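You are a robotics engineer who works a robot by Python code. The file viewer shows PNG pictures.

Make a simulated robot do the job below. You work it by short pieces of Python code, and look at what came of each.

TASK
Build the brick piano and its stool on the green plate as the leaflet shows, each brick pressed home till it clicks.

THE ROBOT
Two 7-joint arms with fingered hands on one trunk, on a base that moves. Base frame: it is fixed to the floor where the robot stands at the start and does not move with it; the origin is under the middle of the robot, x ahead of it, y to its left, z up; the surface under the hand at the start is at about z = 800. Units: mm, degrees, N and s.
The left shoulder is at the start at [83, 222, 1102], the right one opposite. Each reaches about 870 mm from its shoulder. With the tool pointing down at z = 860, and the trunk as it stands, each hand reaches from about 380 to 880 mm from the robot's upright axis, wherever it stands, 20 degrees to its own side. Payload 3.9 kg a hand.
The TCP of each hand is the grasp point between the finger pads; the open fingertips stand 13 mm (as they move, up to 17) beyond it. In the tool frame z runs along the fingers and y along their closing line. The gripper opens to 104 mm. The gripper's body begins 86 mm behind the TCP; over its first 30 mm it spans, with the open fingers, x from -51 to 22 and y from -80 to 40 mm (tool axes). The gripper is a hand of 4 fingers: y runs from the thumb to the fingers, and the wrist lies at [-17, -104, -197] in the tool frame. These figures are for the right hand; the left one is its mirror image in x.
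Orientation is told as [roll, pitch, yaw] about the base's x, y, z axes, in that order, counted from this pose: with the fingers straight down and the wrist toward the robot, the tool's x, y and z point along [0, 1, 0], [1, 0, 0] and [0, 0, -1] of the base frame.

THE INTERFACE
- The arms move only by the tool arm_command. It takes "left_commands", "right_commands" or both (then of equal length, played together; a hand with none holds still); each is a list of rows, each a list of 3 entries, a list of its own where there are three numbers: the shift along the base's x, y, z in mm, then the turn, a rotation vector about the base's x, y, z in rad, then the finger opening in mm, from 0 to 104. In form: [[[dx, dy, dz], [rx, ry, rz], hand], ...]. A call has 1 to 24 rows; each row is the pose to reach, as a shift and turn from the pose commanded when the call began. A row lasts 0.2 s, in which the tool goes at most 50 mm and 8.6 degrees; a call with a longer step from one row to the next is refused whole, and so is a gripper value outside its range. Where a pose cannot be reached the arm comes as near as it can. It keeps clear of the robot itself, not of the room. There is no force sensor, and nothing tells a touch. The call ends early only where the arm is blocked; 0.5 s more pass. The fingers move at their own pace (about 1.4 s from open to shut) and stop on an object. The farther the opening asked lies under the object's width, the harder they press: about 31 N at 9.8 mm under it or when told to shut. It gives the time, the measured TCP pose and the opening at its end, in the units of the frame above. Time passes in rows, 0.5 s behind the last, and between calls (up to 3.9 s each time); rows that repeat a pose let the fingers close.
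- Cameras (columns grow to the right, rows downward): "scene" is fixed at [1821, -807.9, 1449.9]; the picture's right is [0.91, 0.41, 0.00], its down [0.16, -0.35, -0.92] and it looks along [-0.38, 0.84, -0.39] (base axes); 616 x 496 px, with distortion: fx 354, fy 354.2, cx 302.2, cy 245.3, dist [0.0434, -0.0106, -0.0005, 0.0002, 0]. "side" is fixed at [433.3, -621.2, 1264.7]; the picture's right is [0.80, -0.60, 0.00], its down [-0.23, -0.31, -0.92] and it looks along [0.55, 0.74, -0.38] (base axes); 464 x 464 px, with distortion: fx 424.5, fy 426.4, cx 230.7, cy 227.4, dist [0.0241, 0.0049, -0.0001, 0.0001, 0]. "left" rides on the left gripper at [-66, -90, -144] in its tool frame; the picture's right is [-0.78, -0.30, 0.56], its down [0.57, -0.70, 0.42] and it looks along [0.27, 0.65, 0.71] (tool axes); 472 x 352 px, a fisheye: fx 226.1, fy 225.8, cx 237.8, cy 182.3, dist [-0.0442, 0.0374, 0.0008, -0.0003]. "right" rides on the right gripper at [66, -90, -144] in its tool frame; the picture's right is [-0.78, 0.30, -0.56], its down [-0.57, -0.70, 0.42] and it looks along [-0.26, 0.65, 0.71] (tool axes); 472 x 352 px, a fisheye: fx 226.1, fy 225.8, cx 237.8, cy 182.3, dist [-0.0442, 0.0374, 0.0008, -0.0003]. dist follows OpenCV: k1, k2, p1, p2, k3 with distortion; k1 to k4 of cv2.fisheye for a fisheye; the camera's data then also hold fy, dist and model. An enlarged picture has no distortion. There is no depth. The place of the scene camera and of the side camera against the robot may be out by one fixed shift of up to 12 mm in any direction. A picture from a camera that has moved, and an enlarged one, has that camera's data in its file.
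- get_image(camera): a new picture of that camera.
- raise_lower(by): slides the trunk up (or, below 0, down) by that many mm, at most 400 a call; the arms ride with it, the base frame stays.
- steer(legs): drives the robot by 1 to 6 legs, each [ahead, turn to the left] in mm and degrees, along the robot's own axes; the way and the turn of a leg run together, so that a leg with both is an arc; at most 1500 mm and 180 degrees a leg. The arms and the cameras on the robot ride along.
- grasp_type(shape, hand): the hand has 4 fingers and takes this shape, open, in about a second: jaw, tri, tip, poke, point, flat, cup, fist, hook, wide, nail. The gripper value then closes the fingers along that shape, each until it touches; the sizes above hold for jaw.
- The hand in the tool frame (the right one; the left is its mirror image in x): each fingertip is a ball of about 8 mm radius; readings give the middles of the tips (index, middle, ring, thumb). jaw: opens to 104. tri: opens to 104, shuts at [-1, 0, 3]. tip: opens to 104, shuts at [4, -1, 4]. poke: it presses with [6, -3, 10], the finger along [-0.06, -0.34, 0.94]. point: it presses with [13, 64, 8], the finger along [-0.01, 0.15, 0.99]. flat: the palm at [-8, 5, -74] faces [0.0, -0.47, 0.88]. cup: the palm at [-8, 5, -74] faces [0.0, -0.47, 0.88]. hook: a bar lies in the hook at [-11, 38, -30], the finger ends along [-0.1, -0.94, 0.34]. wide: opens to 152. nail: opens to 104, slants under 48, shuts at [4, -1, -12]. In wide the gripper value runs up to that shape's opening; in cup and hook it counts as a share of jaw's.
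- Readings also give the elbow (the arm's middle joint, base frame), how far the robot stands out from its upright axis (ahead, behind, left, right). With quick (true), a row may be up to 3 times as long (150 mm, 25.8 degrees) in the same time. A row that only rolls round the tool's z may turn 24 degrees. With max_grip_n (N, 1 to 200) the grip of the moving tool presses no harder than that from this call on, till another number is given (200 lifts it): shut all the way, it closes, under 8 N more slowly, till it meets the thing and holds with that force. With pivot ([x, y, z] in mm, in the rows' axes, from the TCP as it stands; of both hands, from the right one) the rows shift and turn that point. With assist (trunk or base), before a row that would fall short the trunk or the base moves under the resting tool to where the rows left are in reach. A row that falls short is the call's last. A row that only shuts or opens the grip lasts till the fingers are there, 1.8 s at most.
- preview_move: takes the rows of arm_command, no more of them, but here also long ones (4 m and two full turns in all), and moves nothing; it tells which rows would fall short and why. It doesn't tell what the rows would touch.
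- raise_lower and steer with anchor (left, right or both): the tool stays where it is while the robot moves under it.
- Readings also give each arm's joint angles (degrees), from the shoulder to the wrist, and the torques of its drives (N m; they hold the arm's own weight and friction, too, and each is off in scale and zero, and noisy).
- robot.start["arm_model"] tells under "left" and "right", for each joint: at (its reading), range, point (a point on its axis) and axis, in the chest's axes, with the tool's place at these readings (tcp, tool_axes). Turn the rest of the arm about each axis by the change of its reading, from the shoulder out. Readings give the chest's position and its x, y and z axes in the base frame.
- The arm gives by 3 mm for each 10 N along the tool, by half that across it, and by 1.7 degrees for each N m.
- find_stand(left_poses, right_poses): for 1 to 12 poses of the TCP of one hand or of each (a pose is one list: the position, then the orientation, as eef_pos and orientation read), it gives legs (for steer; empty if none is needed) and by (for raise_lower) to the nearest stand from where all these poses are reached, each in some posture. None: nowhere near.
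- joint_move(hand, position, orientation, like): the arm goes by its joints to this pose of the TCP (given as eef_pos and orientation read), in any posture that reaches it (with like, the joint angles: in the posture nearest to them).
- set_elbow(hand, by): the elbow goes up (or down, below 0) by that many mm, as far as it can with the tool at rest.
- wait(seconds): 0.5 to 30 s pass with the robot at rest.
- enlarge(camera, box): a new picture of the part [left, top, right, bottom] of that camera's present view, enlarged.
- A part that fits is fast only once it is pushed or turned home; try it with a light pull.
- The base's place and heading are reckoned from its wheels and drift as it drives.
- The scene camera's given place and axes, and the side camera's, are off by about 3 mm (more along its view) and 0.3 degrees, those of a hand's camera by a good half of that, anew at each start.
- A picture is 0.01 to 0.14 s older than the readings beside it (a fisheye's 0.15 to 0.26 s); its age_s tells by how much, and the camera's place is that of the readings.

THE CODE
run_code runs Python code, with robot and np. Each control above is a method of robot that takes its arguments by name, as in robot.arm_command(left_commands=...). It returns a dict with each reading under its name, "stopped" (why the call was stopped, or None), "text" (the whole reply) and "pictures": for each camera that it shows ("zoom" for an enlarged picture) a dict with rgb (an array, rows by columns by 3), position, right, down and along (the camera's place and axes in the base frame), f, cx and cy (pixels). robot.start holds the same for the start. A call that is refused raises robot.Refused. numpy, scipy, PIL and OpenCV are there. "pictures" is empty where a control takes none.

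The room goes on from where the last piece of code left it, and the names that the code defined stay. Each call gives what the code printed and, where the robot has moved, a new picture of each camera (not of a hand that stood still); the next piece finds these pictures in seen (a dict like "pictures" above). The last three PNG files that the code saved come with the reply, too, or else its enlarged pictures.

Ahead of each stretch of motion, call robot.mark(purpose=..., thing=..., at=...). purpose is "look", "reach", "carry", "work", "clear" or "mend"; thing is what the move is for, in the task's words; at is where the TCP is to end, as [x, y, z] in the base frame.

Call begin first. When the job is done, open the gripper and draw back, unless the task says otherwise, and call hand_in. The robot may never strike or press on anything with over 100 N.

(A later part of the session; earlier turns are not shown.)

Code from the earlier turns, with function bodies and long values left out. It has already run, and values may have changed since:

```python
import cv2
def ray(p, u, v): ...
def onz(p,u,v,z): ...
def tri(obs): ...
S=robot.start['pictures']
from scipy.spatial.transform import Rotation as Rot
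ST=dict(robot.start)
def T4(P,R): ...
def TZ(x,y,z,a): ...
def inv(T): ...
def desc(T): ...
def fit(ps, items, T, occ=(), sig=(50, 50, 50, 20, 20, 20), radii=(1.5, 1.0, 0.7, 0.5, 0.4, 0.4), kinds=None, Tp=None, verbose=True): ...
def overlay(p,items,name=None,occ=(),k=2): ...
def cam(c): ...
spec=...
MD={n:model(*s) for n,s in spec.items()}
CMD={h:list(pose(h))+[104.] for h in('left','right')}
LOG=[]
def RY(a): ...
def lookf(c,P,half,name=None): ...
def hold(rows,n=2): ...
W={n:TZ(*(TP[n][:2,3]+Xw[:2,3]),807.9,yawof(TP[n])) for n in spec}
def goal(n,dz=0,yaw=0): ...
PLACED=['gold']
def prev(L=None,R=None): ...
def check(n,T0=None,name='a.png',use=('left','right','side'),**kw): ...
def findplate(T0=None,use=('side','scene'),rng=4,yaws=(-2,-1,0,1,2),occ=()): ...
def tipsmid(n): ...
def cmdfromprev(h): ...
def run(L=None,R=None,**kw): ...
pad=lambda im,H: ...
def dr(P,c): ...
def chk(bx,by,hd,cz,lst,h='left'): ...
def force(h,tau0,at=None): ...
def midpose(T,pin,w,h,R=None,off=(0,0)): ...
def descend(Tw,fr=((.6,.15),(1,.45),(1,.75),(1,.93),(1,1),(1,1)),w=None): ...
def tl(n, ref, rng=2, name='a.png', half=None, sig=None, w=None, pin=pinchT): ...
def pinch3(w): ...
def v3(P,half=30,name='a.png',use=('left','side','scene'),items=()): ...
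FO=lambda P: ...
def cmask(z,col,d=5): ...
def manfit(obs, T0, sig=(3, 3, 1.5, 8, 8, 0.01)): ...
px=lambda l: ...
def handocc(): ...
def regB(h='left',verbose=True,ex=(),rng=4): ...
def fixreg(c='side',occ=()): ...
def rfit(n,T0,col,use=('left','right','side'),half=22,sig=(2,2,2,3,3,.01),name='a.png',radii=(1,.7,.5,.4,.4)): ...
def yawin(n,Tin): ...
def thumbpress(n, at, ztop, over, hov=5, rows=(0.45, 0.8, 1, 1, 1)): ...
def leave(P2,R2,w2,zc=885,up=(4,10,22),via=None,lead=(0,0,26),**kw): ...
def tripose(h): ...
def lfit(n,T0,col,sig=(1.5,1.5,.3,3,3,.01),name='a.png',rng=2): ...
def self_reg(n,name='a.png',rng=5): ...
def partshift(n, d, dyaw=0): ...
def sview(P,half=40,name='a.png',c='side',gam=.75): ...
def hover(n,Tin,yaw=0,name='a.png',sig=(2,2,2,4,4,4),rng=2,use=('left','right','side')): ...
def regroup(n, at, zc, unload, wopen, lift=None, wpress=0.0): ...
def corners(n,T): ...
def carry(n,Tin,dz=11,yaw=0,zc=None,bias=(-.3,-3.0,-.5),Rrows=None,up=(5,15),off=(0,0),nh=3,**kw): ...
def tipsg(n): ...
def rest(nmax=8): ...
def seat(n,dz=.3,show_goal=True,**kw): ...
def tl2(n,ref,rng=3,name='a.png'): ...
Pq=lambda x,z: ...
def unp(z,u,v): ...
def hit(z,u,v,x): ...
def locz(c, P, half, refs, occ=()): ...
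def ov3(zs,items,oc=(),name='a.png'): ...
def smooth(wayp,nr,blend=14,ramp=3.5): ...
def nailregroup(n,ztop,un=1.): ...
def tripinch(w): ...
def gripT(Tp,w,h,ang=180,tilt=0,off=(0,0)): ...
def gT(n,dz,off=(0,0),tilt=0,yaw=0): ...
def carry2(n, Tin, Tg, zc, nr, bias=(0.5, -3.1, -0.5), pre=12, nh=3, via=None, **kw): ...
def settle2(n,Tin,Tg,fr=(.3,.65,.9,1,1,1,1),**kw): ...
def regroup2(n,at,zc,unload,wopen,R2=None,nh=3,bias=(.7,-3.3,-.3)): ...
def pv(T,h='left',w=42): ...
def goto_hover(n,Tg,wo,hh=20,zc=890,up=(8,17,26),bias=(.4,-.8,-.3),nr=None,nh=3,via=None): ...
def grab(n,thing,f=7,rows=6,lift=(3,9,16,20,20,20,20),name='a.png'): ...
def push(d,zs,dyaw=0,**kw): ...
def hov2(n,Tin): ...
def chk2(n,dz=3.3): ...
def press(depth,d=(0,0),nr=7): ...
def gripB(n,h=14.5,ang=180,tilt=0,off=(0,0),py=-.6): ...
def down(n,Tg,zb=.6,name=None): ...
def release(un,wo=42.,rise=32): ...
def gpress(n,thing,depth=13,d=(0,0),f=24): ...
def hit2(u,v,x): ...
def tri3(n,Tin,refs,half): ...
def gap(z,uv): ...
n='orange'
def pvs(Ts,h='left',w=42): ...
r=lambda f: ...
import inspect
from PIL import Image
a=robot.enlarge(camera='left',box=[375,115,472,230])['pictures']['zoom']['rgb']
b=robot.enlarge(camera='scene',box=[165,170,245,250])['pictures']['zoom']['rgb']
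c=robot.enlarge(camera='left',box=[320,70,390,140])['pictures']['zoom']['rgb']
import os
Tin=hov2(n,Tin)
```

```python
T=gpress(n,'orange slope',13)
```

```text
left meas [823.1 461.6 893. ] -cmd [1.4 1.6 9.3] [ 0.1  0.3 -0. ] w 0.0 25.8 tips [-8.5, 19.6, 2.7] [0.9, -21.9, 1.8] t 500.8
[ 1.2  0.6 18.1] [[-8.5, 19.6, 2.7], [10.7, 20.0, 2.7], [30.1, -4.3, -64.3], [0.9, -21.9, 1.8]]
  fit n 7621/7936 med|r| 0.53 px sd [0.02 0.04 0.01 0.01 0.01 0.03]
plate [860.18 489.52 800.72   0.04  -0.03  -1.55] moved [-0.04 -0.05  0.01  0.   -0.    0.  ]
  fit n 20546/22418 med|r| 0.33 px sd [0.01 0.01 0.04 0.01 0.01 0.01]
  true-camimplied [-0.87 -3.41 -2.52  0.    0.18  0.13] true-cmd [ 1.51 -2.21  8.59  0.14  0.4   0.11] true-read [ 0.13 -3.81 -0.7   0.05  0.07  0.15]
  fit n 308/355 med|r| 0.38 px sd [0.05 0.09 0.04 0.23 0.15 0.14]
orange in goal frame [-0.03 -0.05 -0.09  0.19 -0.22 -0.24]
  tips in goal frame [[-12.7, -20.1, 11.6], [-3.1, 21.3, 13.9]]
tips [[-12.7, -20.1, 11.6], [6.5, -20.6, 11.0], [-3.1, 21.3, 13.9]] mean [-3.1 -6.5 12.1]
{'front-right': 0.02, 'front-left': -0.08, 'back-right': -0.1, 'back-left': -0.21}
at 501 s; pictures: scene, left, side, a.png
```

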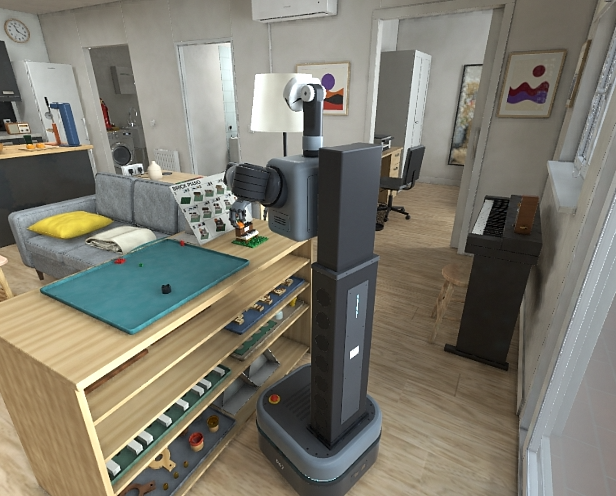

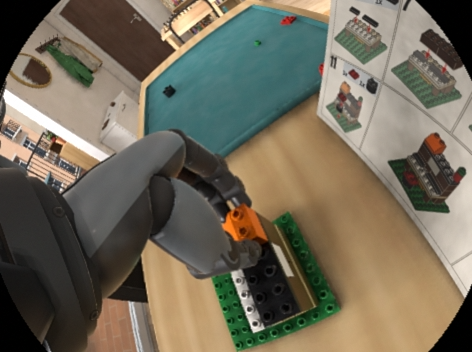

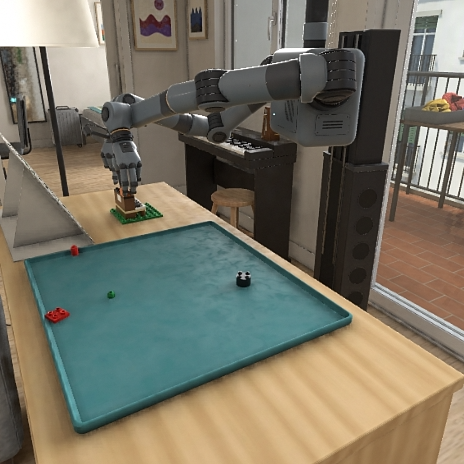

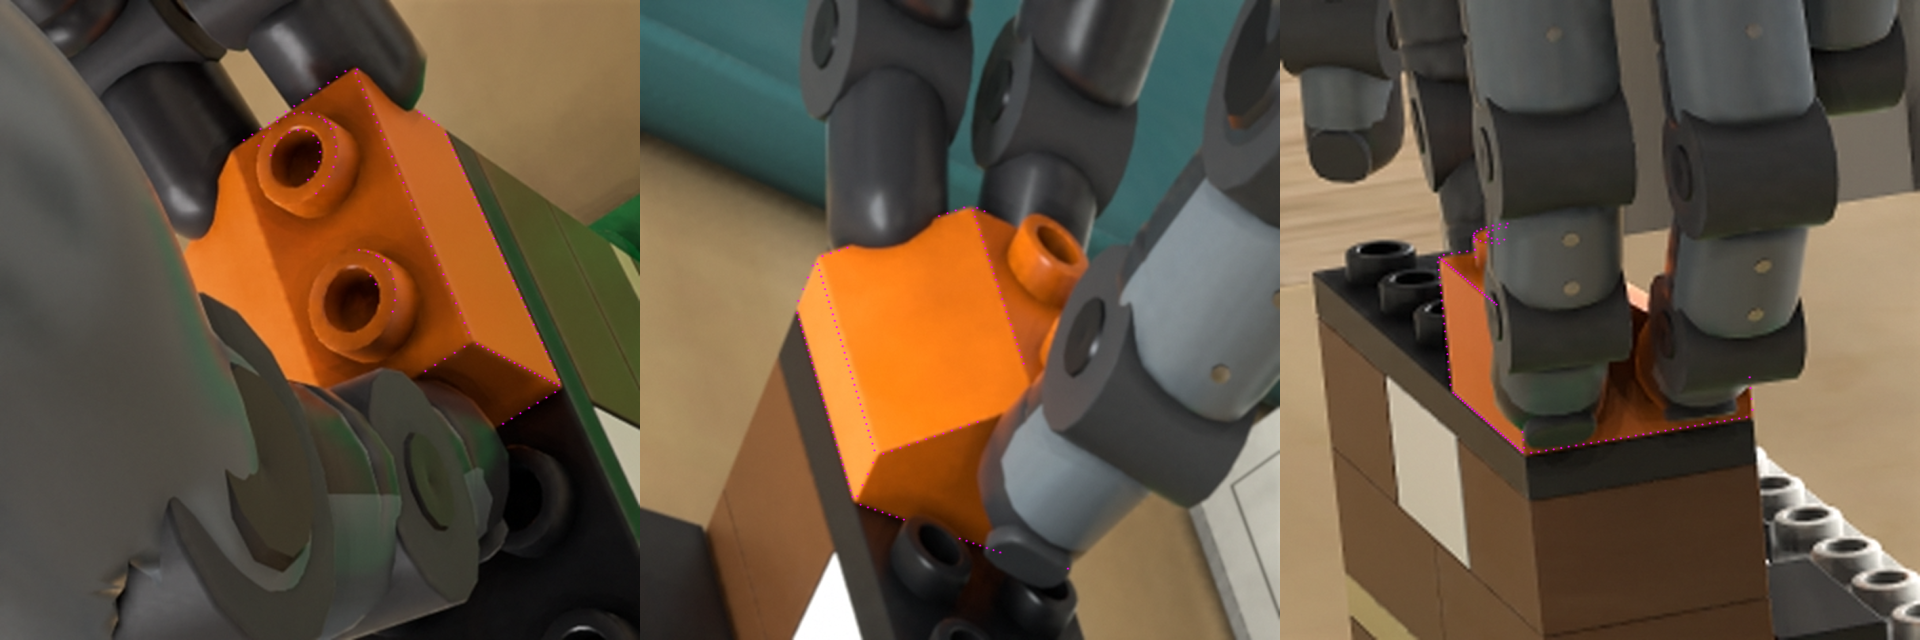

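```python
PLACED.append(n); W[n]=goal(n)
print({k:(spec[k],desc(W[k])) for k in ['red11','green','blackround','red22','leg1','leg2']})
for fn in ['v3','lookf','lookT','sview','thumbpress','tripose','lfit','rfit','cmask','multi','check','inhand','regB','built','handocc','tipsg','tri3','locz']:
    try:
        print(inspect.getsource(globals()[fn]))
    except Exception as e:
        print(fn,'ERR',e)
```

```text
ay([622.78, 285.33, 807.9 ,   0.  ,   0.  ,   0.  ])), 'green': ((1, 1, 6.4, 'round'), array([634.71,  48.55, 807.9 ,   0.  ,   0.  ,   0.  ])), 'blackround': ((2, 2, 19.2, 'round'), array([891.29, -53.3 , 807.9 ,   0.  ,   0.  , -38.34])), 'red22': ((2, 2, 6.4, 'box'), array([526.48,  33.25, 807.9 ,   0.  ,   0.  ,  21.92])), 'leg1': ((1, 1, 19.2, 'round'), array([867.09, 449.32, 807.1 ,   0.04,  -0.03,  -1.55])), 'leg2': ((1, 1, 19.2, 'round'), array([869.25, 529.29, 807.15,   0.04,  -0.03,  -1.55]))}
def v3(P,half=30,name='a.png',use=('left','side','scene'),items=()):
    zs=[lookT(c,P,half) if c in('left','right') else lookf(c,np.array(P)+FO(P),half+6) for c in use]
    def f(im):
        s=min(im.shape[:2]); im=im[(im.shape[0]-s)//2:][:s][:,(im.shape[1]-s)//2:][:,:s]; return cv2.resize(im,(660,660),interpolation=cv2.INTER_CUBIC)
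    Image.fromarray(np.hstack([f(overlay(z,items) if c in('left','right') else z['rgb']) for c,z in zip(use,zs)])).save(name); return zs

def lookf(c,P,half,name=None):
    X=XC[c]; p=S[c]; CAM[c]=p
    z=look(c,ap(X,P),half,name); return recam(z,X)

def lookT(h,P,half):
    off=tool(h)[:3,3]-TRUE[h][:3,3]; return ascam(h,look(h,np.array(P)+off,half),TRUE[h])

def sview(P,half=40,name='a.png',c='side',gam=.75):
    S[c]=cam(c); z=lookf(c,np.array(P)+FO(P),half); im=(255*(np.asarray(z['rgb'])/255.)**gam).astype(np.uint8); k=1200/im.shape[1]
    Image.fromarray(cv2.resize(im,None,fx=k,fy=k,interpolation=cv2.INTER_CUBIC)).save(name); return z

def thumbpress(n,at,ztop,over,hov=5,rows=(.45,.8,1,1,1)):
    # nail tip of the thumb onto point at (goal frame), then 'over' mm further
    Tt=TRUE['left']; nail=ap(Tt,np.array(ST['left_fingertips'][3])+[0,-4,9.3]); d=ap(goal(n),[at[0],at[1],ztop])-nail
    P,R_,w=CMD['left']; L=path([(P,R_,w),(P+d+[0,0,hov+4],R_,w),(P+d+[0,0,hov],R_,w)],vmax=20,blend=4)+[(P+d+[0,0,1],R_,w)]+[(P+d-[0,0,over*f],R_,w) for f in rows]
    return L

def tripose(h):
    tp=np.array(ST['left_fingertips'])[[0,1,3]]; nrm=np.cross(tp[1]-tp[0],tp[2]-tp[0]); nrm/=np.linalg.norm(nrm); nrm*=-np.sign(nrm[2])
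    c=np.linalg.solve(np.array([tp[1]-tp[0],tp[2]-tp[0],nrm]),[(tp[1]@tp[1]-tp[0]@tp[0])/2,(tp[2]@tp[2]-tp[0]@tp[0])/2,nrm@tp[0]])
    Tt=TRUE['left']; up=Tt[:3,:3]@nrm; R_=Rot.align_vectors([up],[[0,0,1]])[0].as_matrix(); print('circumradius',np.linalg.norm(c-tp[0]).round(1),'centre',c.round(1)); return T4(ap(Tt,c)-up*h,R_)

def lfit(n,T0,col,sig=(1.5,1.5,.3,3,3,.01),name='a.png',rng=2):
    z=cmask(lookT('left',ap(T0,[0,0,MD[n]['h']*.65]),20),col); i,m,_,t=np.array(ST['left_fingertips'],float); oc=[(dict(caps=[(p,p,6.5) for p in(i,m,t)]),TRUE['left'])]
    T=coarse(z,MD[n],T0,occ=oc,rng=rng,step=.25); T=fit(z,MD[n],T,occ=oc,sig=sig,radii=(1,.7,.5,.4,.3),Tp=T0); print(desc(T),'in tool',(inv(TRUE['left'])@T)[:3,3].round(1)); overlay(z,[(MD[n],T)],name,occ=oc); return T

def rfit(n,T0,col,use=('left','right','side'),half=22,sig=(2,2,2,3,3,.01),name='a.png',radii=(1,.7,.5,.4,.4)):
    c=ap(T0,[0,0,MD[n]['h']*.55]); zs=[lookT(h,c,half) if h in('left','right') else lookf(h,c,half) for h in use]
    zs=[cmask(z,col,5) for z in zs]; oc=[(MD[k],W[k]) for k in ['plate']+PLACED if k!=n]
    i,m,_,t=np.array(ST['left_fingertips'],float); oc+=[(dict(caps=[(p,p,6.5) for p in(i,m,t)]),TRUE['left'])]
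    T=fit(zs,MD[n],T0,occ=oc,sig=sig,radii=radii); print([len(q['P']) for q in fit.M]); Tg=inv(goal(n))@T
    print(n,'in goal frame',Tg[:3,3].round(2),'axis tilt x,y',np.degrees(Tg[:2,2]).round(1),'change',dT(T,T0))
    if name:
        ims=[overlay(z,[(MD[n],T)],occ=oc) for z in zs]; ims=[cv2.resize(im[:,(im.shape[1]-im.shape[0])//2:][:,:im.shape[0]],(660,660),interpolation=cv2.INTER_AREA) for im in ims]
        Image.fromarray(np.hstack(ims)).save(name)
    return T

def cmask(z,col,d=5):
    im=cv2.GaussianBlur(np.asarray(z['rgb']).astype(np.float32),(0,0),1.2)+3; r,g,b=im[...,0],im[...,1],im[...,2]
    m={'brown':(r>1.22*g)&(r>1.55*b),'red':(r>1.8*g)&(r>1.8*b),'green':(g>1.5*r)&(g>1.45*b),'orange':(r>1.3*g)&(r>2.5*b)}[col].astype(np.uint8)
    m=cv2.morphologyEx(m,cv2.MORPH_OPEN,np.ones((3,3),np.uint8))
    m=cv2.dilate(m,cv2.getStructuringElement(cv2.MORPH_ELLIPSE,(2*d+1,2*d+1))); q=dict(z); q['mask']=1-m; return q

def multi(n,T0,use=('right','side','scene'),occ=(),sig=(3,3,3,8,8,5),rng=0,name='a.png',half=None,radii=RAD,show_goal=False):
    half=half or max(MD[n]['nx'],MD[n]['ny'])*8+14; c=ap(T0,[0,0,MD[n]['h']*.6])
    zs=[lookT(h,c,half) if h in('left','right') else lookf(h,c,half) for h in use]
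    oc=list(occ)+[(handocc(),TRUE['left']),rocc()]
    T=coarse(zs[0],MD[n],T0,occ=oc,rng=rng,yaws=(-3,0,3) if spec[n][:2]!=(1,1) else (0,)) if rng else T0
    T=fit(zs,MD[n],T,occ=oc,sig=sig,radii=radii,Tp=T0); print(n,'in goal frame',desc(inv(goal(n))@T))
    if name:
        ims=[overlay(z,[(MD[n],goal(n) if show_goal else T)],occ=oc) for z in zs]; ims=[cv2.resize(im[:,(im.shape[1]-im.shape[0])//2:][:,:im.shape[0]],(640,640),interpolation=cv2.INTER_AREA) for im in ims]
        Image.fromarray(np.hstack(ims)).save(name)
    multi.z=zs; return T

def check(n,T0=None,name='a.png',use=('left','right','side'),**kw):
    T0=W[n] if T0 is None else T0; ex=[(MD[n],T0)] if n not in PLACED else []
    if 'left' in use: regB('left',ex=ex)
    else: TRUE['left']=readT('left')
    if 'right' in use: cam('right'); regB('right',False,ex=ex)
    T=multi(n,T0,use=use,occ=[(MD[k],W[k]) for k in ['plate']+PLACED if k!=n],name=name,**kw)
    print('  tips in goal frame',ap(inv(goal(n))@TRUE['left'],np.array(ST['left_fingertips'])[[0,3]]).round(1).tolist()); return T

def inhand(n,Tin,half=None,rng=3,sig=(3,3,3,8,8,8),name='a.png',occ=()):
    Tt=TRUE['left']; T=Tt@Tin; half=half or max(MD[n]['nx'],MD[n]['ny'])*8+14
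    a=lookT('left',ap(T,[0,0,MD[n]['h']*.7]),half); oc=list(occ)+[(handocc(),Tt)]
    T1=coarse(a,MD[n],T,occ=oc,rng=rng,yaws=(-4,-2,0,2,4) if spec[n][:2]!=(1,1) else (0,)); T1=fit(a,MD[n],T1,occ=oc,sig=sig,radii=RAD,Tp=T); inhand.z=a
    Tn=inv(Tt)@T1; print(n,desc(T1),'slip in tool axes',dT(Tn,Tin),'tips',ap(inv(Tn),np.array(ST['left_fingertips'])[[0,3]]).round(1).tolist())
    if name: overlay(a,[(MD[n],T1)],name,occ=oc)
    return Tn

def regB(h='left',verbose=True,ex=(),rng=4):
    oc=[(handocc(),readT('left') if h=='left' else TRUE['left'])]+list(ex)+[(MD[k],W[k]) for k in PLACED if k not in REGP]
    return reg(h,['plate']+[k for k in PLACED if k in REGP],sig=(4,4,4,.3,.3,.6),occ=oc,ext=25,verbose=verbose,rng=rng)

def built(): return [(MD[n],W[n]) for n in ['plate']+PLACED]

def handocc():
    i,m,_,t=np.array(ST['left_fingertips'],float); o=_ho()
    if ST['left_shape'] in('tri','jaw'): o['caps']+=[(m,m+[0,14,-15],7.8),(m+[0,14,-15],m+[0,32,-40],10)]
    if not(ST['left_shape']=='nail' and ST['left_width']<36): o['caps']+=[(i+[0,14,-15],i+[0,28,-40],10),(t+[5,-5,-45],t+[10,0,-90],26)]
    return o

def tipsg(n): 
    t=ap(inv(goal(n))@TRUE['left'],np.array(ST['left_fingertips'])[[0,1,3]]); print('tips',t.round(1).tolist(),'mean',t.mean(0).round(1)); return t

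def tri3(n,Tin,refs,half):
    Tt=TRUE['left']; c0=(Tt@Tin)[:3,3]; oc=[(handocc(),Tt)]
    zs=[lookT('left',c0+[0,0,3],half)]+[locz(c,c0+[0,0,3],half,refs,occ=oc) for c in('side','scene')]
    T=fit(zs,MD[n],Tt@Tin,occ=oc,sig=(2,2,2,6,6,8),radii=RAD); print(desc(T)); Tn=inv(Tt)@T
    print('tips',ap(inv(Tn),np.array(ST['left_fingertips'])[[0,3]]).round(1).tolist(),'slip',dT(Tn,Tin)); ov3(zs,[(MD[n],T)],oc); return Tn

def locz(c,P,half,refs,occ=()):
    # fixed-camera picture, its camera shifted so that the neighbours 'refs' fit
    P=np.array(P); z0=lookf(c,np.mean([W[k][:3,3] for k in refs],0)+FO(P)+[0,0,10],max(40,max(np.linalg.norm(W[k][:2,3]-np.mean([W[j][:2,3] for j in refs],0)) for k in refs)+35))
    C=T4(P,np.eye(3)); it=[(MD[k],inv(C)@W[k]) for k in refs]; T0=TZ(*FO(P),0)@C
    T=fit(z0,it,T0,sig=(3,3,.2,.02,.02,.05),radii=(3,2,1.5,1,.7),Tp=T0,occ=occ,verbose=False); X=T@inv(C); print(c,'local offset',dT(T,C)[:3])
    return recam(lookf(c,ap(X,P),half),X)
at 501 s; pictures: none, as the robot has not moved
```

```python
for c in('side','scene'): S[c]=cam(c)
zs=v3(W['red11'][:3,3]+[0,0,10],45,name='a.png')
print(spec['red11'], CMD['left'][0], ST['left_joints'] if 'left_joints' in ST else [k for k in ST.keys()])
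print(LOG[-3:] if isinstance(LOG,list) else type(LOG))
```

```text
_shape': 'tri', 'left_fingertips': [[-8.5, 19.6, 2.7], [10.7, 20.0, 2.7], [30.1, -4.3, -64.3], [0.9, -21.9, 1.8]], 'left_joint angles': [90.0, -3.2, -92.8, 40.2, 91.7, -106.8, 166.9], 'left_joint torques': [7.27, 2.38, 2.64, 0.09, 0.89, 1.36, -0.18], 'left_elbow': [1001.2, 254.4, 1173.8], 'right_eef_pos': [887.1, 692.7, 876.8], 'right_orientation': [0.1, 7.9, -134.9], 'right_width': 95.8, 'right_shape': 'point', 'right_fingertips': [[12.3, 62.7, -0.7], [-11.2, -6.7, -56.2], [-30.2, -9.7, -61.9], [18.3, 29.7, -25.5]], 'right_joint angles': [30.4, 34.4, -7.9, 85.8, 61.1, -91.4, -46.2], 'right_joint torques': [13.29, 8.27, 7.76, 8.11, -0.1, 0.31, 0.03], 'right_elbow': [1253.4, 652.8, 1008.1], 'trunk travel left (down, up)': [-646.0, 294.0], 'robot x, y, heading': [1363.2, 226.2, 160.8], 'stands out': [698.0, 235.0, 300.0, 439.0], 'chest position': [1366.3, 224.0, 1193.6], 'chest axes': [[-0.9436, 0.331, 0.0027], [-0.331, -0.9436, 0.0001], [0.0025, -0.0008, 1.0]], 'pictures': {'scene': {'position': array([1820.5, -808.2, 1449.9]), 'right': array([0.9133, 0.4072, 0.    ]), 'down': array([ 0.1577, -0.3536, -0.922 ]), 'along': array([-0.3755,  0.8421, -0.3871]), 'f': 354.0, 'cx': 302.2, 'cy': 245.3, 'fy': 354.2, 'dist': array([ 0.0434, -0.0106, -0.0005,  0.0002,  0.    ]), 'model': 'radial', 'age_s': 0.065, 'rgb': array([[[123, 115, 102],
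        [123, 116, 103],
        [124, 116, 104],
        ...,
        [118, 118, 110],
        [136, 136, 128],
        [134, 132, 126]],

       [[122, 114, 101],
        [122, 114, 102],
        [122, 114, 102],
        ...,
        [127, 126, 118],
        [133, 132, 124],
        [111, 110, 102]],

       [[121, 114, 103],
        [122, 114, 103],
        [123, 114, 102],
        ...,
        [132, 131, 123],
        [103, 102,  94],
        [ 91,  90,  81]],

       ...,

       [[219, 200, 166],
        [220, 201, 168],
        [220, 202, 169],
        ...,
        [134, 127, 123],
        [134, 126, 122],
        [134, 126, 123]],

       [[218, 198, 163],
        [222, 202, 169],
        [222, 202, 170],
        ...,
        [133, 127, 122],
        [135, 127, 123],
        [135, 127, 123]],

       [[218, 199, 164],
        [222, 202, 169],
        [223, 203, 171],
        ...,
        [133, 127, 123],
        [134, 126, 123],
        [134, 125, 122]]], shape=(496, 616, 3), dtype=uint8)}, 'right': {'position': array([ 449.7, -140.1, 1175.5]), 'right': array([ 0.2952, -0.7763,  0.557 ]), 'down': array([-0.7029, -0.5713, -0.4237]), 'along': array([ 0.6471, -0.2664, -0.7143]), 'f': 226.1, 'cx': 237.8, 'cy': 182.3, 'fy': 225.8, 'dist': array([-0.0442,  0.0374,  0.0008, -0.0003]), 'model': 'fisheye', 'age_s': 0.237, 'rgb': array([[[0, 0, 0],
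        [0, 0, 0],
        [1, 0, 0],
        ...,
        [0, 0, 1],
        [1, 0, 1],
        [0, 0, 0]],

       [[0, 0, 0],
        [0, 0, 0],
        [1, 0, 0],
        ...,
        [0, 0, 0],
        [0, 0, 0],
        [0, 0, 0]],

       [[0, 0, 0],
        [0, 0, 0],
        [0, 0, 0],
        ...,
        [0, 0, 0],
        [0, 0, 0],
        [1, 1, 0]],

       ...,

       [[1, 1, 1],
        [0, 0, 0],
        [0, 1, 1],
        ...,
        [0, 0, 0],
        [0, 0, 0],
        [0, 0, 0]],

       [[0, 0, 1],
        [1, 0, 1],
        [0, 0, 0],
        ...,
        [0, 0, 0],
        [0, 0, 0],
        [0, 1, 0]],

       [[0, 0, 0],
        [0, 0, 1],
        [0, 0, 0],
        ...,
        [0, 1, 0],
        [1, 1, 1],
        [0, 0, 0]]], shape=(352, 472, 3), dtype=uint8)}, 'left': {'position': array([ 457.6,  243.3, 1226.9]), 'right': array([-0.2972, -0.7758, -0.5565]), 'down': array([-0.7006,  0.5732, -0.4251]), 'along': array([ 0.6488,  0.2636, -0.7139]), 'f': 226.1, 'cx': 237.8, 'cy': 182.3, 'fy': 225.8, 'dist': array([-0.0442,  0.0374,  0.0008, -0.0003]), 'model': 'fisheye', 'age_s': 0.207, 'rgb': array([[[0, 0, 1],
        [1, 1, 1],
        [1, 1, 1],
        ...,
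        [0, 0, 0],
        [0, 0, 0],
        [0, 0, 0]],

       [[0, 0, 1],
        [0, 0, 0],
        [0, 0, 0],
        ...,
        [0, 0, 0],
        [1, 1, 1],
        [0, 0, 0]],

       [[1, 1, 1],
        [1, 1, 1],
        [1, 1, 0],
        ...,
        [0, 0, 0],
        [0, 0, 0],
        [1, 0, 1]],

       ...,

       [[1, 1, 1],
        [1, 1, 1],
        [0, 0, 0],
        ...,
        [0, 1, 0],
        [1, 1, 0],
        [0, 0, 0]],

       [[1, 1, 0],
        [0, 0, 0],
        [0, 0, 1],
        ...,
        [0, 1, 0],
        [0, 1, 0],
        [0, 0, 0]],

       [[1, 1, 0],
        [0, 0, 0],
        [2, 1, 3],
        ...,
        [1, 1, 1],
        [0, 0, 0],
        [0, 1, 0]]], shape=(352, 472, 3), dtype=uint8)}, 'side': {'position': array([ 432.8, -621.5, 1264.7]), 'right': array([ 0.8009, -0.5987,  0.    ]), 'down': array([-0.229 , -0.3063, -0.924 ]), 'along': array([ 0.5532,  0.74  , -0.3825]), 'f': 424.5, 'cx': 230.7, 'cy': 227.4, 'fy': 426.4, 'dist': array([ 0.0241,  0.0049, -0.0001,  0.0001,  0.    ]), 'model': 'radial', 'age_s': 0.105, 'rgb': array([[[254, 254, 254],
        [254, 253, 253],
        [255, 255, 255],
        ...,
        [219, 224, 217],
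        [219, 224, 216],
        [220, 224, 216]],

       [[253, 253, 253],
        [254, 254, 254],
        [255, 254, 254],
        ...,
        [222, 227, 219],
        [220, 225, 216],
        [221, 225, 217]],

       [[255, 255, 255],
        [255, 255, 255],
        [254, 254, 253],
        ...,
        [221, 227, 219],
        [220, 226, 217],
        [221, 226, 217]],

       ...,

       [[ 74,  65,  57],
        [ 74,  65,  57],
        [ 72,  62,  54],
        ...,
        [204, 180, 152],
        [202, 179, 151],
        [200, 177, 149]],

       [[ 67,  56,  48],
        [ 59,  47,  39],
        [ 52,  39,  31],
        ...,
        [198, 174, 146],
        [197, 173, 145],
        [196, 173, 145]],

       [[ 57,  44,  35],
        [ 53,  39,  31],
        [ 53,  38,  29],
        ...,
        [196, 171, 143],
        [195, 171, 143],
        [196, 172, 143]]], shape=(464, 464, 3), dtype=uint8)}}, 'arm_model': {'left': {'at': [39.53, 58.44, 0.63, 119.58, 59.34, -108.1, 35.63], 'range': [[-66.0, 170.0], [-23.0, 147.0], [-147.0, 147.0], [2.0, 144.0], [-164.0, 164.0], [-115.0, 115.0], [-172.0, 172.0]], 'point': [[69.8, 153.5, 0.1], [82.9, 221.6, 4.6], [124.4, 291.2, -26.6], [244.1, 447.9, -80.9], [314.7, 405.6, -3.4], [443.1, 327.3, 183.4], [476.2, 327.4, 139.5]], 'axis': [[0.0, -0.9553, -0.2955], [0.7712, -0.1881, 0.6082], [-0.4786, -0.8013, 0.3591], [0.4282, -0.57, -0.7012], [-0.4304, 0.5537, -0.7129], [-0.4651, -0.8129, -0.3505], [-0.6017, -0.0002, 0.7987]], 'slides': [False, False, False, False, False, False, False], 'tcp': [547.5, 310.6, -13.2], 'tool_axes': [[-0.0003, 1.0, 0.0], [1.0, 0.0003, -0.0002], [-0.0002, 0.0, -1.0]]}, 'right': {'at': [72.22, 89.91, -54.81, 132.32, 74.22, -74.55, 64.8], 'range': [[-66.0, 170.0], [-23.0, 147.0], [-147.0, 147.0],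 [2.0, 144.0], [-164.0, 164.0], [-115.0, 115.0], [-172.0, 172.0]], 'point': [[69.8, -153.6, 0.1], [89.4, -218.9, 13.7], [113.9, -300.3, 30.7], [198.5, -480.8, 77.0], [276.5, -399.9, 89.6], [434.3, -224.2, 131.2], [467.4, -224.2, 87.2]], 'axis': [[0.0, -0.9553, 0.2955], [-0.3052, -0.2814, -0.9098], [0.2827, -0.939, 0.1956], [-0.2746, 0.1161, 0.9545], [0.4891, 0.8715, 0.0347], [0.7219, -0.4269, 0.5446], [0.6021, -0.0004, -0.7984]], 'slides': [False, False, False, False, False, False, False], 'tcp': [538.9, -207.4, -65.3], 'tool_axes': [[0.0013, 1.0, 0.0005], [1.0, -0.0013, 0.0003], [0.0003, 0.0005, -1.0]]}}, "left joints allow a turn about the tool's z of": [250.0, 0.0], "right joints allow a turn about the tool's z of": [260.0, -150.0], 'cut short': 'leg 2, 4', 'stopped in leg 2': "the robot was blocked (the scanner: something stands in the base's way); the commanded pose is now the measured one", 'left hand out of reach, approached as far as the arm can': "row 2 (row 2: the arm would meet the robot's body; short by 3.0 mm and 1.0 degrees)"})]
at 501 s; pictures: a.png
```

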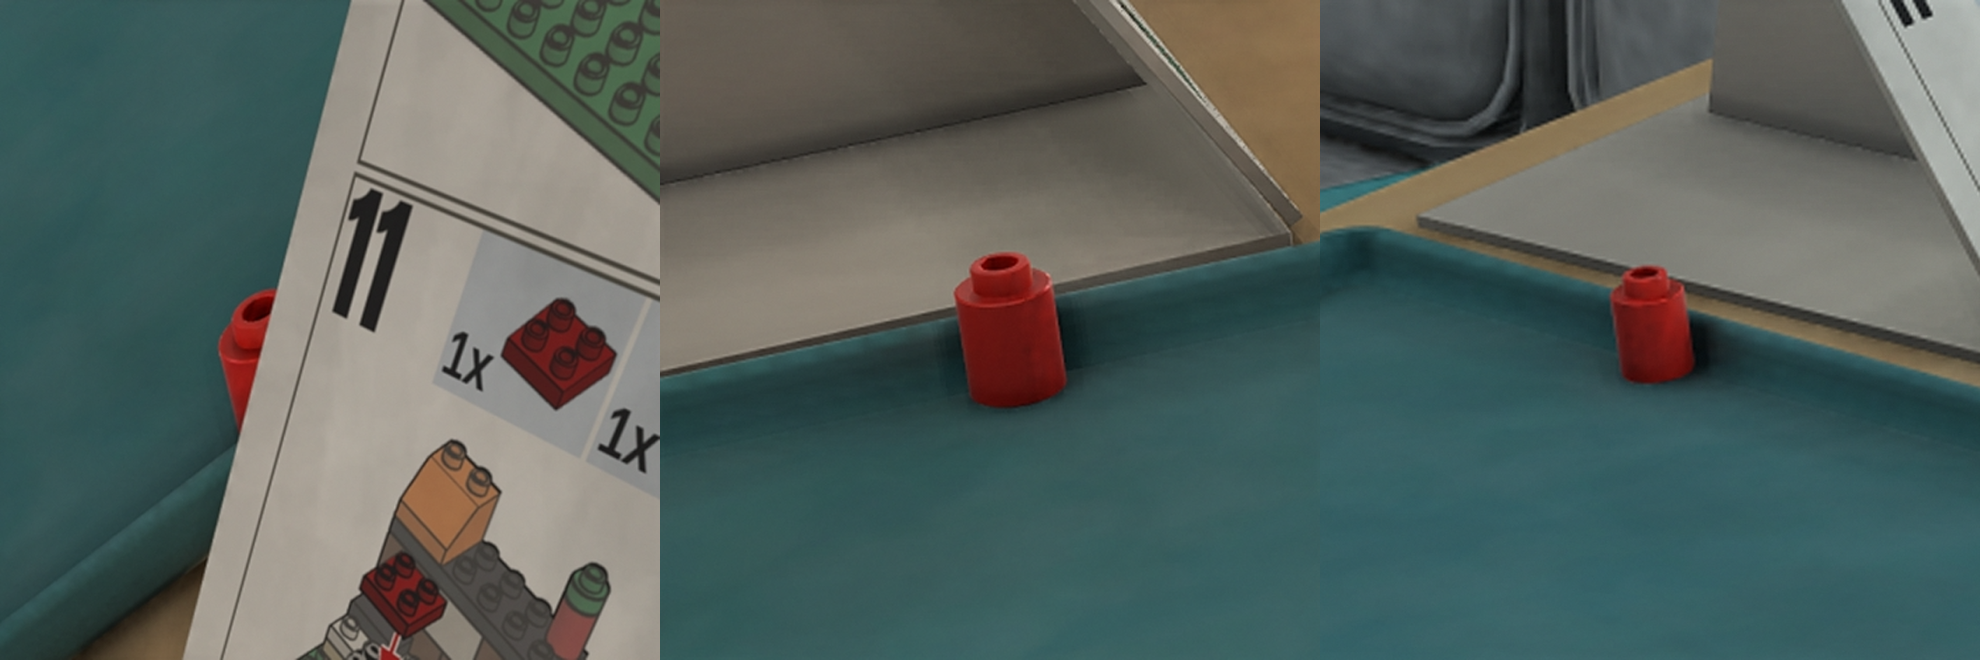

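```python
n='red11'
zs=[lookf(c,W[n][:3,3]+[0,0,10]+FO(W[n][:3,3]),25) for c in('side','scene')]
zm=[cmask(z,'red',5) for z in zs]
T=fit(zm,MD[n],W[n],sig=(5,5,3,.01,.01,.01),radii=(3,2,1.5,1,.7,.5)); print(desc(T), FO(W[n][:3,3]))
ov3(zs,[(MD[n],T)],[]) if False else None
zl=[lookf(c,np.array([600,330,900.]),170) for c in('side','scene')]
for z,nm in zip(zl,'bc'):
    im=z['rgb']; k=2; Image.fromarray(cv2.resize(im,None,fx=k,fy=k,interpolation=cv2.INTER_CUBIC)).save(nm+'.png'); print(im.shape)
Image.fromarray(np.hstack([cv2.resize(overlay(z,[(MD[n],T)]),(660,660)) for z in zs])).save('a.png')
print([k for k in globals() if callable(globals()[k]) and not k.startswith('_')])
```

```text
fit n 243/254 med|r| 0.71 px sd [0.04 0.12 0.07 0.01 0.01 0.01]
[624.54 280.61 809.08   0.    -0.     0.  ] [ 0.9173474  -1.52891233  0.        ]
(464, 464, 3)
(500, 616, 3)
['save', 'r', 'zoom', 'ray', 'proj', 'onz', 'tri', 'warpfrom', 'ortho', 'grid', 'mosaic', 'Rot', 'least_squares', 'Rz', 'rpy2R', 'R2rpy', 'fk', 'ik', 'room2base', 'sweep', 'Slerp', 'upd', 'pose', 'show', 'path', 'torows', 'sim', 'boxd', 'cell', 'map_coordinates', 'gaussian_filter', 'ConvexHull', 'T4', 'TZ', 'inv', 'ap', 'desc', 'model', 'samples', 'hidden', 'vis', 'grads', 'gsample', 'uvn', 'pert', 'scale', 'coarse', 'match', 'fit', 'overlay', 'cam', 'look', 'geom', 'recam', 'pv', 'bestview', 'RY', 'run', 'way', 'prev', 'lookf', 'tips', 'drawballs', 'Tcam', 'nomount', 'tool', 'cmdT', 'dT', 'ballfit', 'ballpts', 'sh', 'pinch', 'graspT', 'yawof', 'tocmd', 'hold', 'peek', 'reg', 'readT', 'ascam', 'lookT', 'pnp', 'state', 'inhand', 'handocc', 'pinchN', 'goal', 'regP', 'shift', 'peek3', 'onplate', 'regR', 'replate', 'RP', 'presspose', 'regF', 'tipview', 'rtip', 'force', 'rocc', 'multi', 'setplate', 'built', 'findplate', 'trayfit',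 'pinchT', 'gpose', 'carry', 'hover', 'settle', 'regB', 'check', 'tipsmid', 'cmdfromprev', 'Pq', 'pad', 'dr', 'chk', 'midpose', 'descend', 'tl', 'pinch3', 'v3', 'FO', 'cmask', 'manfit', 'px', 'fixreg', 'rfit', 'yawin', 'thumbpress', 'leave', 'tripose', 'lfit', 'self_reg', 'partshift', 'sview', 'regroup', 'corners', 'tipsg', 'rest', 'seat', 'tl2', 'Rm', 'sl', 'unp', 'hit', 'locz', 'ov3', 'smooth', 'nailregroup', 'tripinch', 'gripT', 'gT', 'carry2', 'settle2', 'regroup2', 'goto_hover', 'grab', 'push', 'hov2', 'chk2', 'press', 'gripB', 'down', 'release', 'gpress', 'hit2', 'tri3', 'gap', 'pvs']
at 501 s; pictures: b.png, c.png, a.png
```

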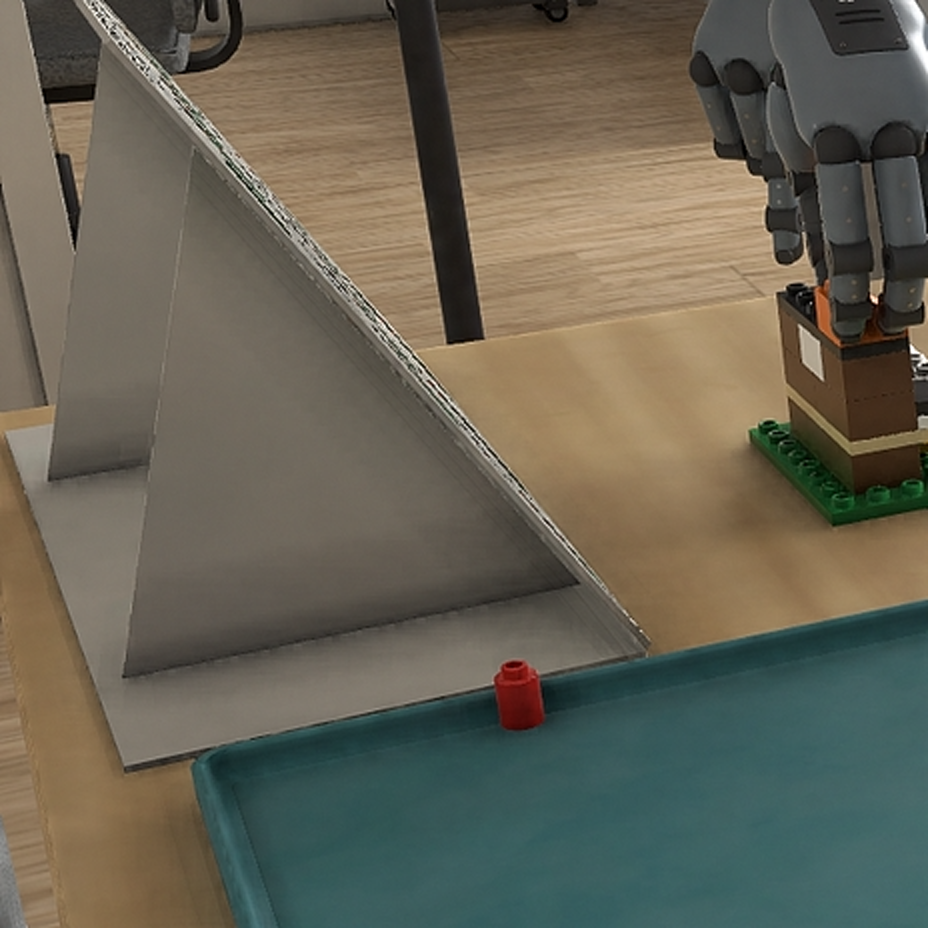

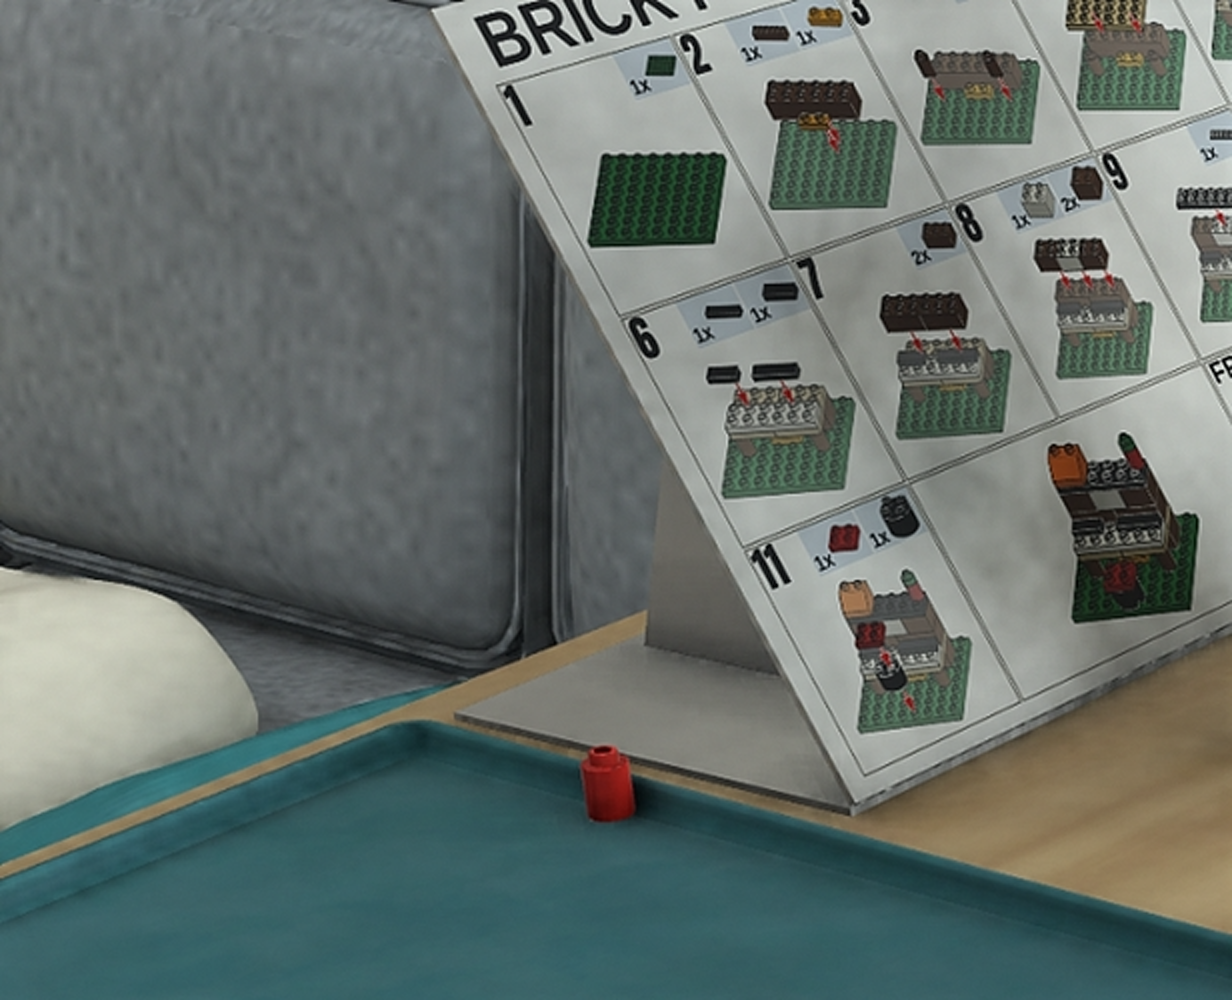

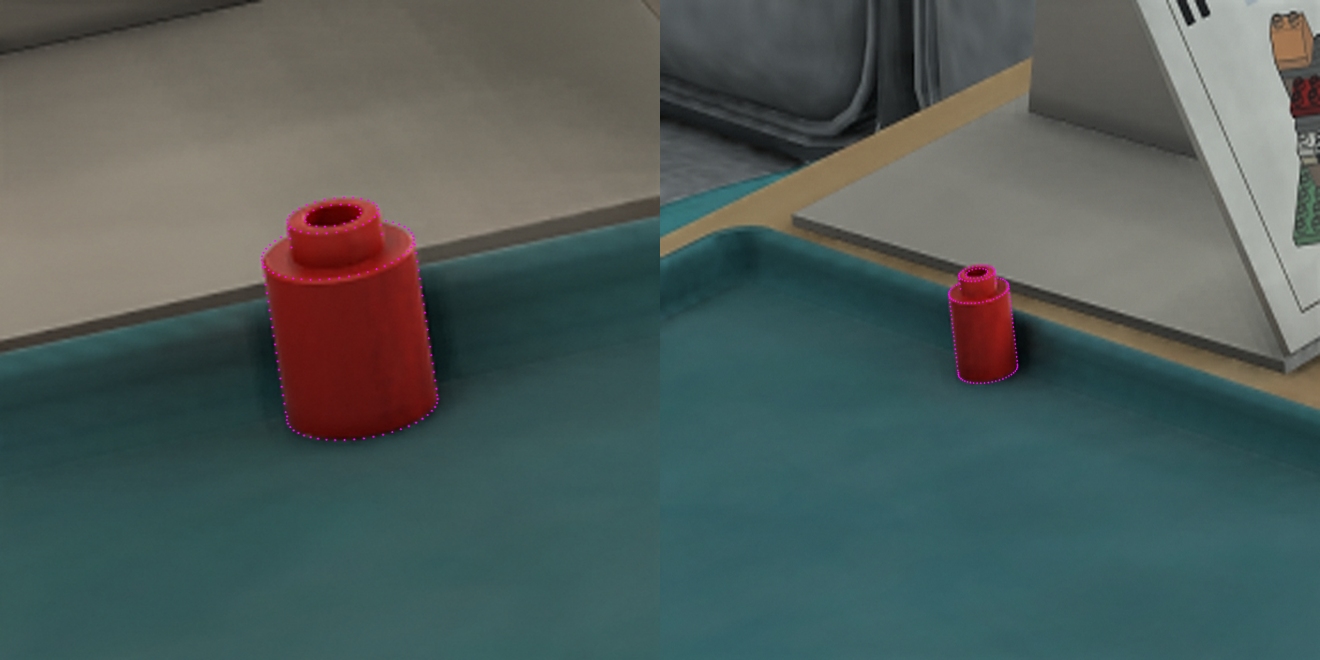

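```python
sd,sc=zl
B,e=tri([(sd,650/2,645/2),(sc,855/2,803/2)]); print('bottom corner',B.round(1),np.round(e,1))
F,e=tri([(sd,125/2,768/2),(sc,455/2,715/2)]); print('foot back corner',F.round(1),np.round(e,1))
# top corner: scene ray, on the vertical plane through B,F
d=ray(sc,433/2,8/2); o=np.array(sc['position']); nrm=np.cross(F-B,[0,0,1]); nrm/=np.linalg.norm(nrm); Tc=o+d*((B-o)@nrm)/(d@nrm); print('top corner',Tc.round(1))
for u,v in [(300,752),(450,725),(600,697),(800,655)]: print('floor line side',onz(sd,u/2,v/2,809).round(1))
for u,v in [(300,728),(450,692),(600,664),(800,626)]: print('rim far outline side',onz(sd,u/2,v/2,816).round(1))
for u,v in [(500,742),(700,795),(900,848),(1100,902)]: print('rim far outline scene',onz(sc,u/2,v/2,816).round(1))
for u,v in [(500,778),(700,832),(900,888),(1100,945)]: print('floor line scene',onz(sc,u/2,v/2,809).round(1))
LEAF=(B,Tc)
# rim close-up
z=lookf('scene',np.array([640,290,815.]),45); im=(255*(z['rgb']/255.)**.6).astype(np.uint8); im=cv2.resize(im,None,fx=2,fy=2,interpolation=cv2.INTER_CUBIC); Image.fromarray(im).save('a.png')
z2=lookf('side',np.array([625,285,815.]),35); im=(255*(z2['rgb']/255.)**.6).astype(np.uint8); im=cv2.resize(im,None,fx=2,fy=2,interpolation=cv2.INTER_CUBIC); Image.fromarray(im).save('b.png')
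```

```text
bottom corner [686.4 331.8 806. ] [0.4 0.4]
foot back corner [494.8 331.9 803.1] [0.2 0.2]
top corner [ 537.4  331.9 1068.1]
floor line side [549.7 297.9 809. ]
floor line side [601.  291.7 809. ]
floor line side [654.8 286.2 809. ]
floor line side [731.6 282.8 809. ]
rim far outline side [551.7 303.2 816. ]
rim far outline side [605.1 305.6 816. ]
rim far outline side [659.6 300.6 816. ]
rim far outline side [736.2 294.3 816. ]
rim far outline scene [554.5 298.7 816. ]
rim far outline scene [651.7 295.6 816. ]
rim far outline scene [744.  292.7 816. ]
rim far outline scene [832.2 289.3 816. ]
floor line scene [566.  286.5 809. ]
floor line scene [662.5 283.4 809. ]
floor line scene [755.3 279.3 809. ]
floor line scene [843.8 274.7 809. ]
at 501 s; pictures: a.png, b.png
```

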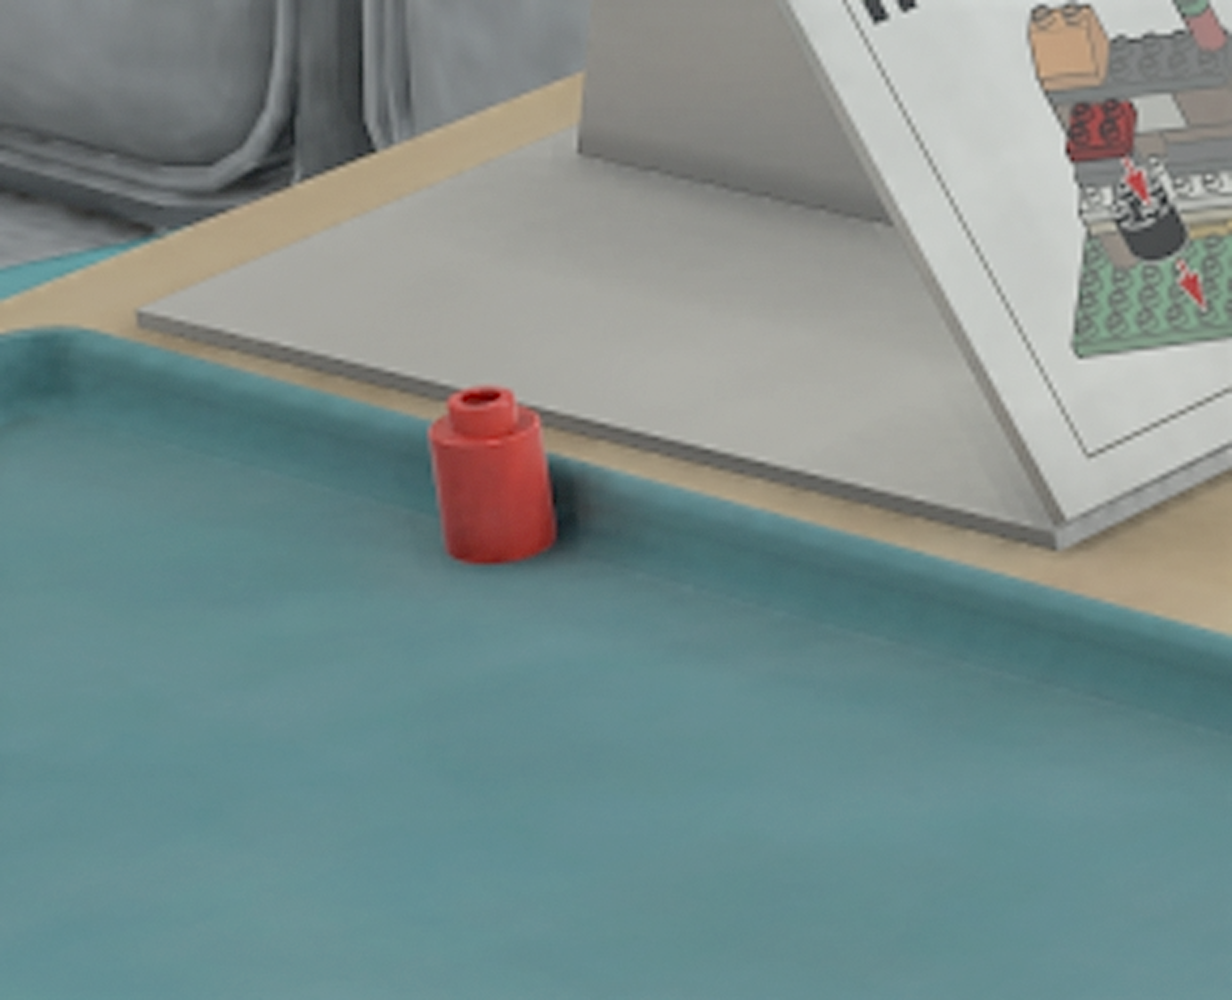

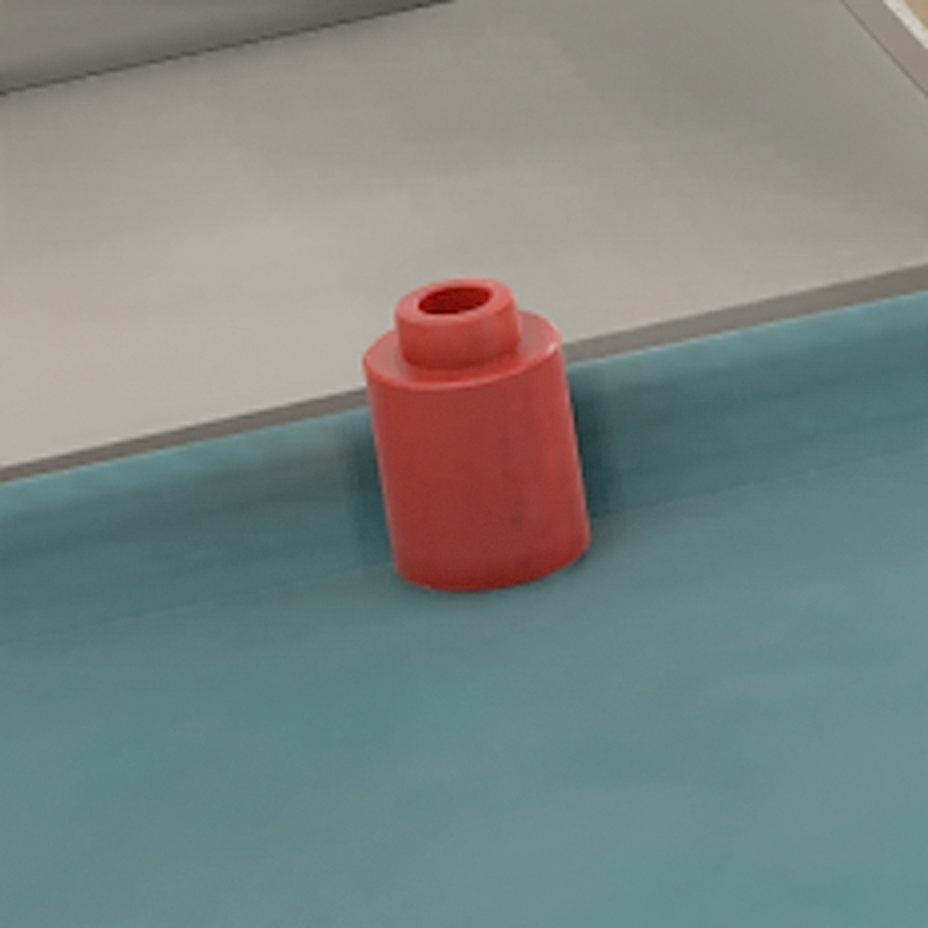

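```python
n='red11'; W[n]=TZ(624.5,281.2,807.9,0)
def roundT(n,yaw,h=15.3,at=(1.8,-1.)):
    R=RY(yaw); return T4(W[n][:3,3]+[0,0,h]-R@np.array([at[0],at[1],3.5]),R)
Tg=roundT(n,194)
def leafclear(L):
    pts=np.array([[-25,75,0],[-25,60,-60],[-25,40,-100],[51,60,-60],[51,40,-116],[-25,-69,-60],[-25,-80,-116],[-66,-90,-144],[-90,-110,-144],[17,-104,-197],[-10,30,10],[0,-35,10]],float)
    B,Tc=LEAF; u=(Tc-B)/np.linalg.norm(Tc-B); out=[]
    for P,R_,w in L:
        q=pts@R_.T+P-B; s=np.clip(q@u,0,np.linalg.norm(Tc-B)); y=np.clip(q[:,1],0,440); c=np.outer(s,u)+np.outer(y,[0,1,0]); out.append(np.linalg.norm(q-c,axis=1).min())
    return np.round(out).astype(int).tolist()
robot.mark(purpose='clear',thing='orange slope',at=[float(x) for x in CMD['left'][0]+[0,0,40]])
run(release(8.7),max_grip_n=8)
P,R_,w=CMD['left']; P2=Tg[:3,3]+[0,0,25]-np.array([1.2,-.5,-1])
L=smooth([(P,R_,w),(P+[-8,-25,8],RY(262),w),(np.array([770,330,915.]),RY(222),36.),(np.array([700,276,885.]),RY(200),30.),(P2+[14,-2,14],Tg[:3,:3],28.),(P2,Tg[:3,:3],28.)],14,blend=20,ramp=2.2)
L=hold(L,3); print([np.round(l[0]).tolist() for l in L],leafclear(L),[round(np.degrees(Rot.from_matrix(L[i+1][1]@L[i][1].T).magnitude()),1) for i in range(len(L)-1)])
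ok=prev(L)
```

```text
left meas [825.3 461.8 922.4] -cmd [ 3.6  1.8 -2. ] [ 0.1 -0.1 -0.1] w 42.0 43.4 tips [-9.3, 28.9, 4.1] [0.0, -30.6, 3.2] t 503.7
[[819.0, 451.0, 927.0], [812.0, 433.0, 931.0], [805.0, 413.0, 929.0], [797.0, 394.0, 926.0], [789.0, 375.0, 923.0], [781.0, 357.0, 919.0], [773.0, 338.0, 916.0], [757.0, 320.0, 909.0], [734.0, 302.0, 900.0], [711.0, 285.0, 890.0], [682.0, 278.0, 880.0], [648.0, 280.0, 870.0], [628.0, 282.0, 858.0], [622.0, 283.0, 853.0], [622.0, 283.0, 853.0], [622.0, 283.0, 853.0], [622.0, 283.0, 853.0]] [148, 139, 124, 109, 95, 83, 74, 61, 51, 54, 50, 39, 38, 41, 41, 41, 41] [np.float64(5.5), np.float64(7.2), np.float64(7.2), np.float64(7.2), np.float64(7.2), np.float64(7.2), np.float64(7.2), np.float64(7.2), np.float64(7.2), np.float64(5.1), np.float64(3.2), np.float64(1.1), np.float64(0.0), np.float64(0.0), np.float64(0.0), np.float64(0.0)]
every row is in reach
at 504 s; pictures: scene, left, side
```

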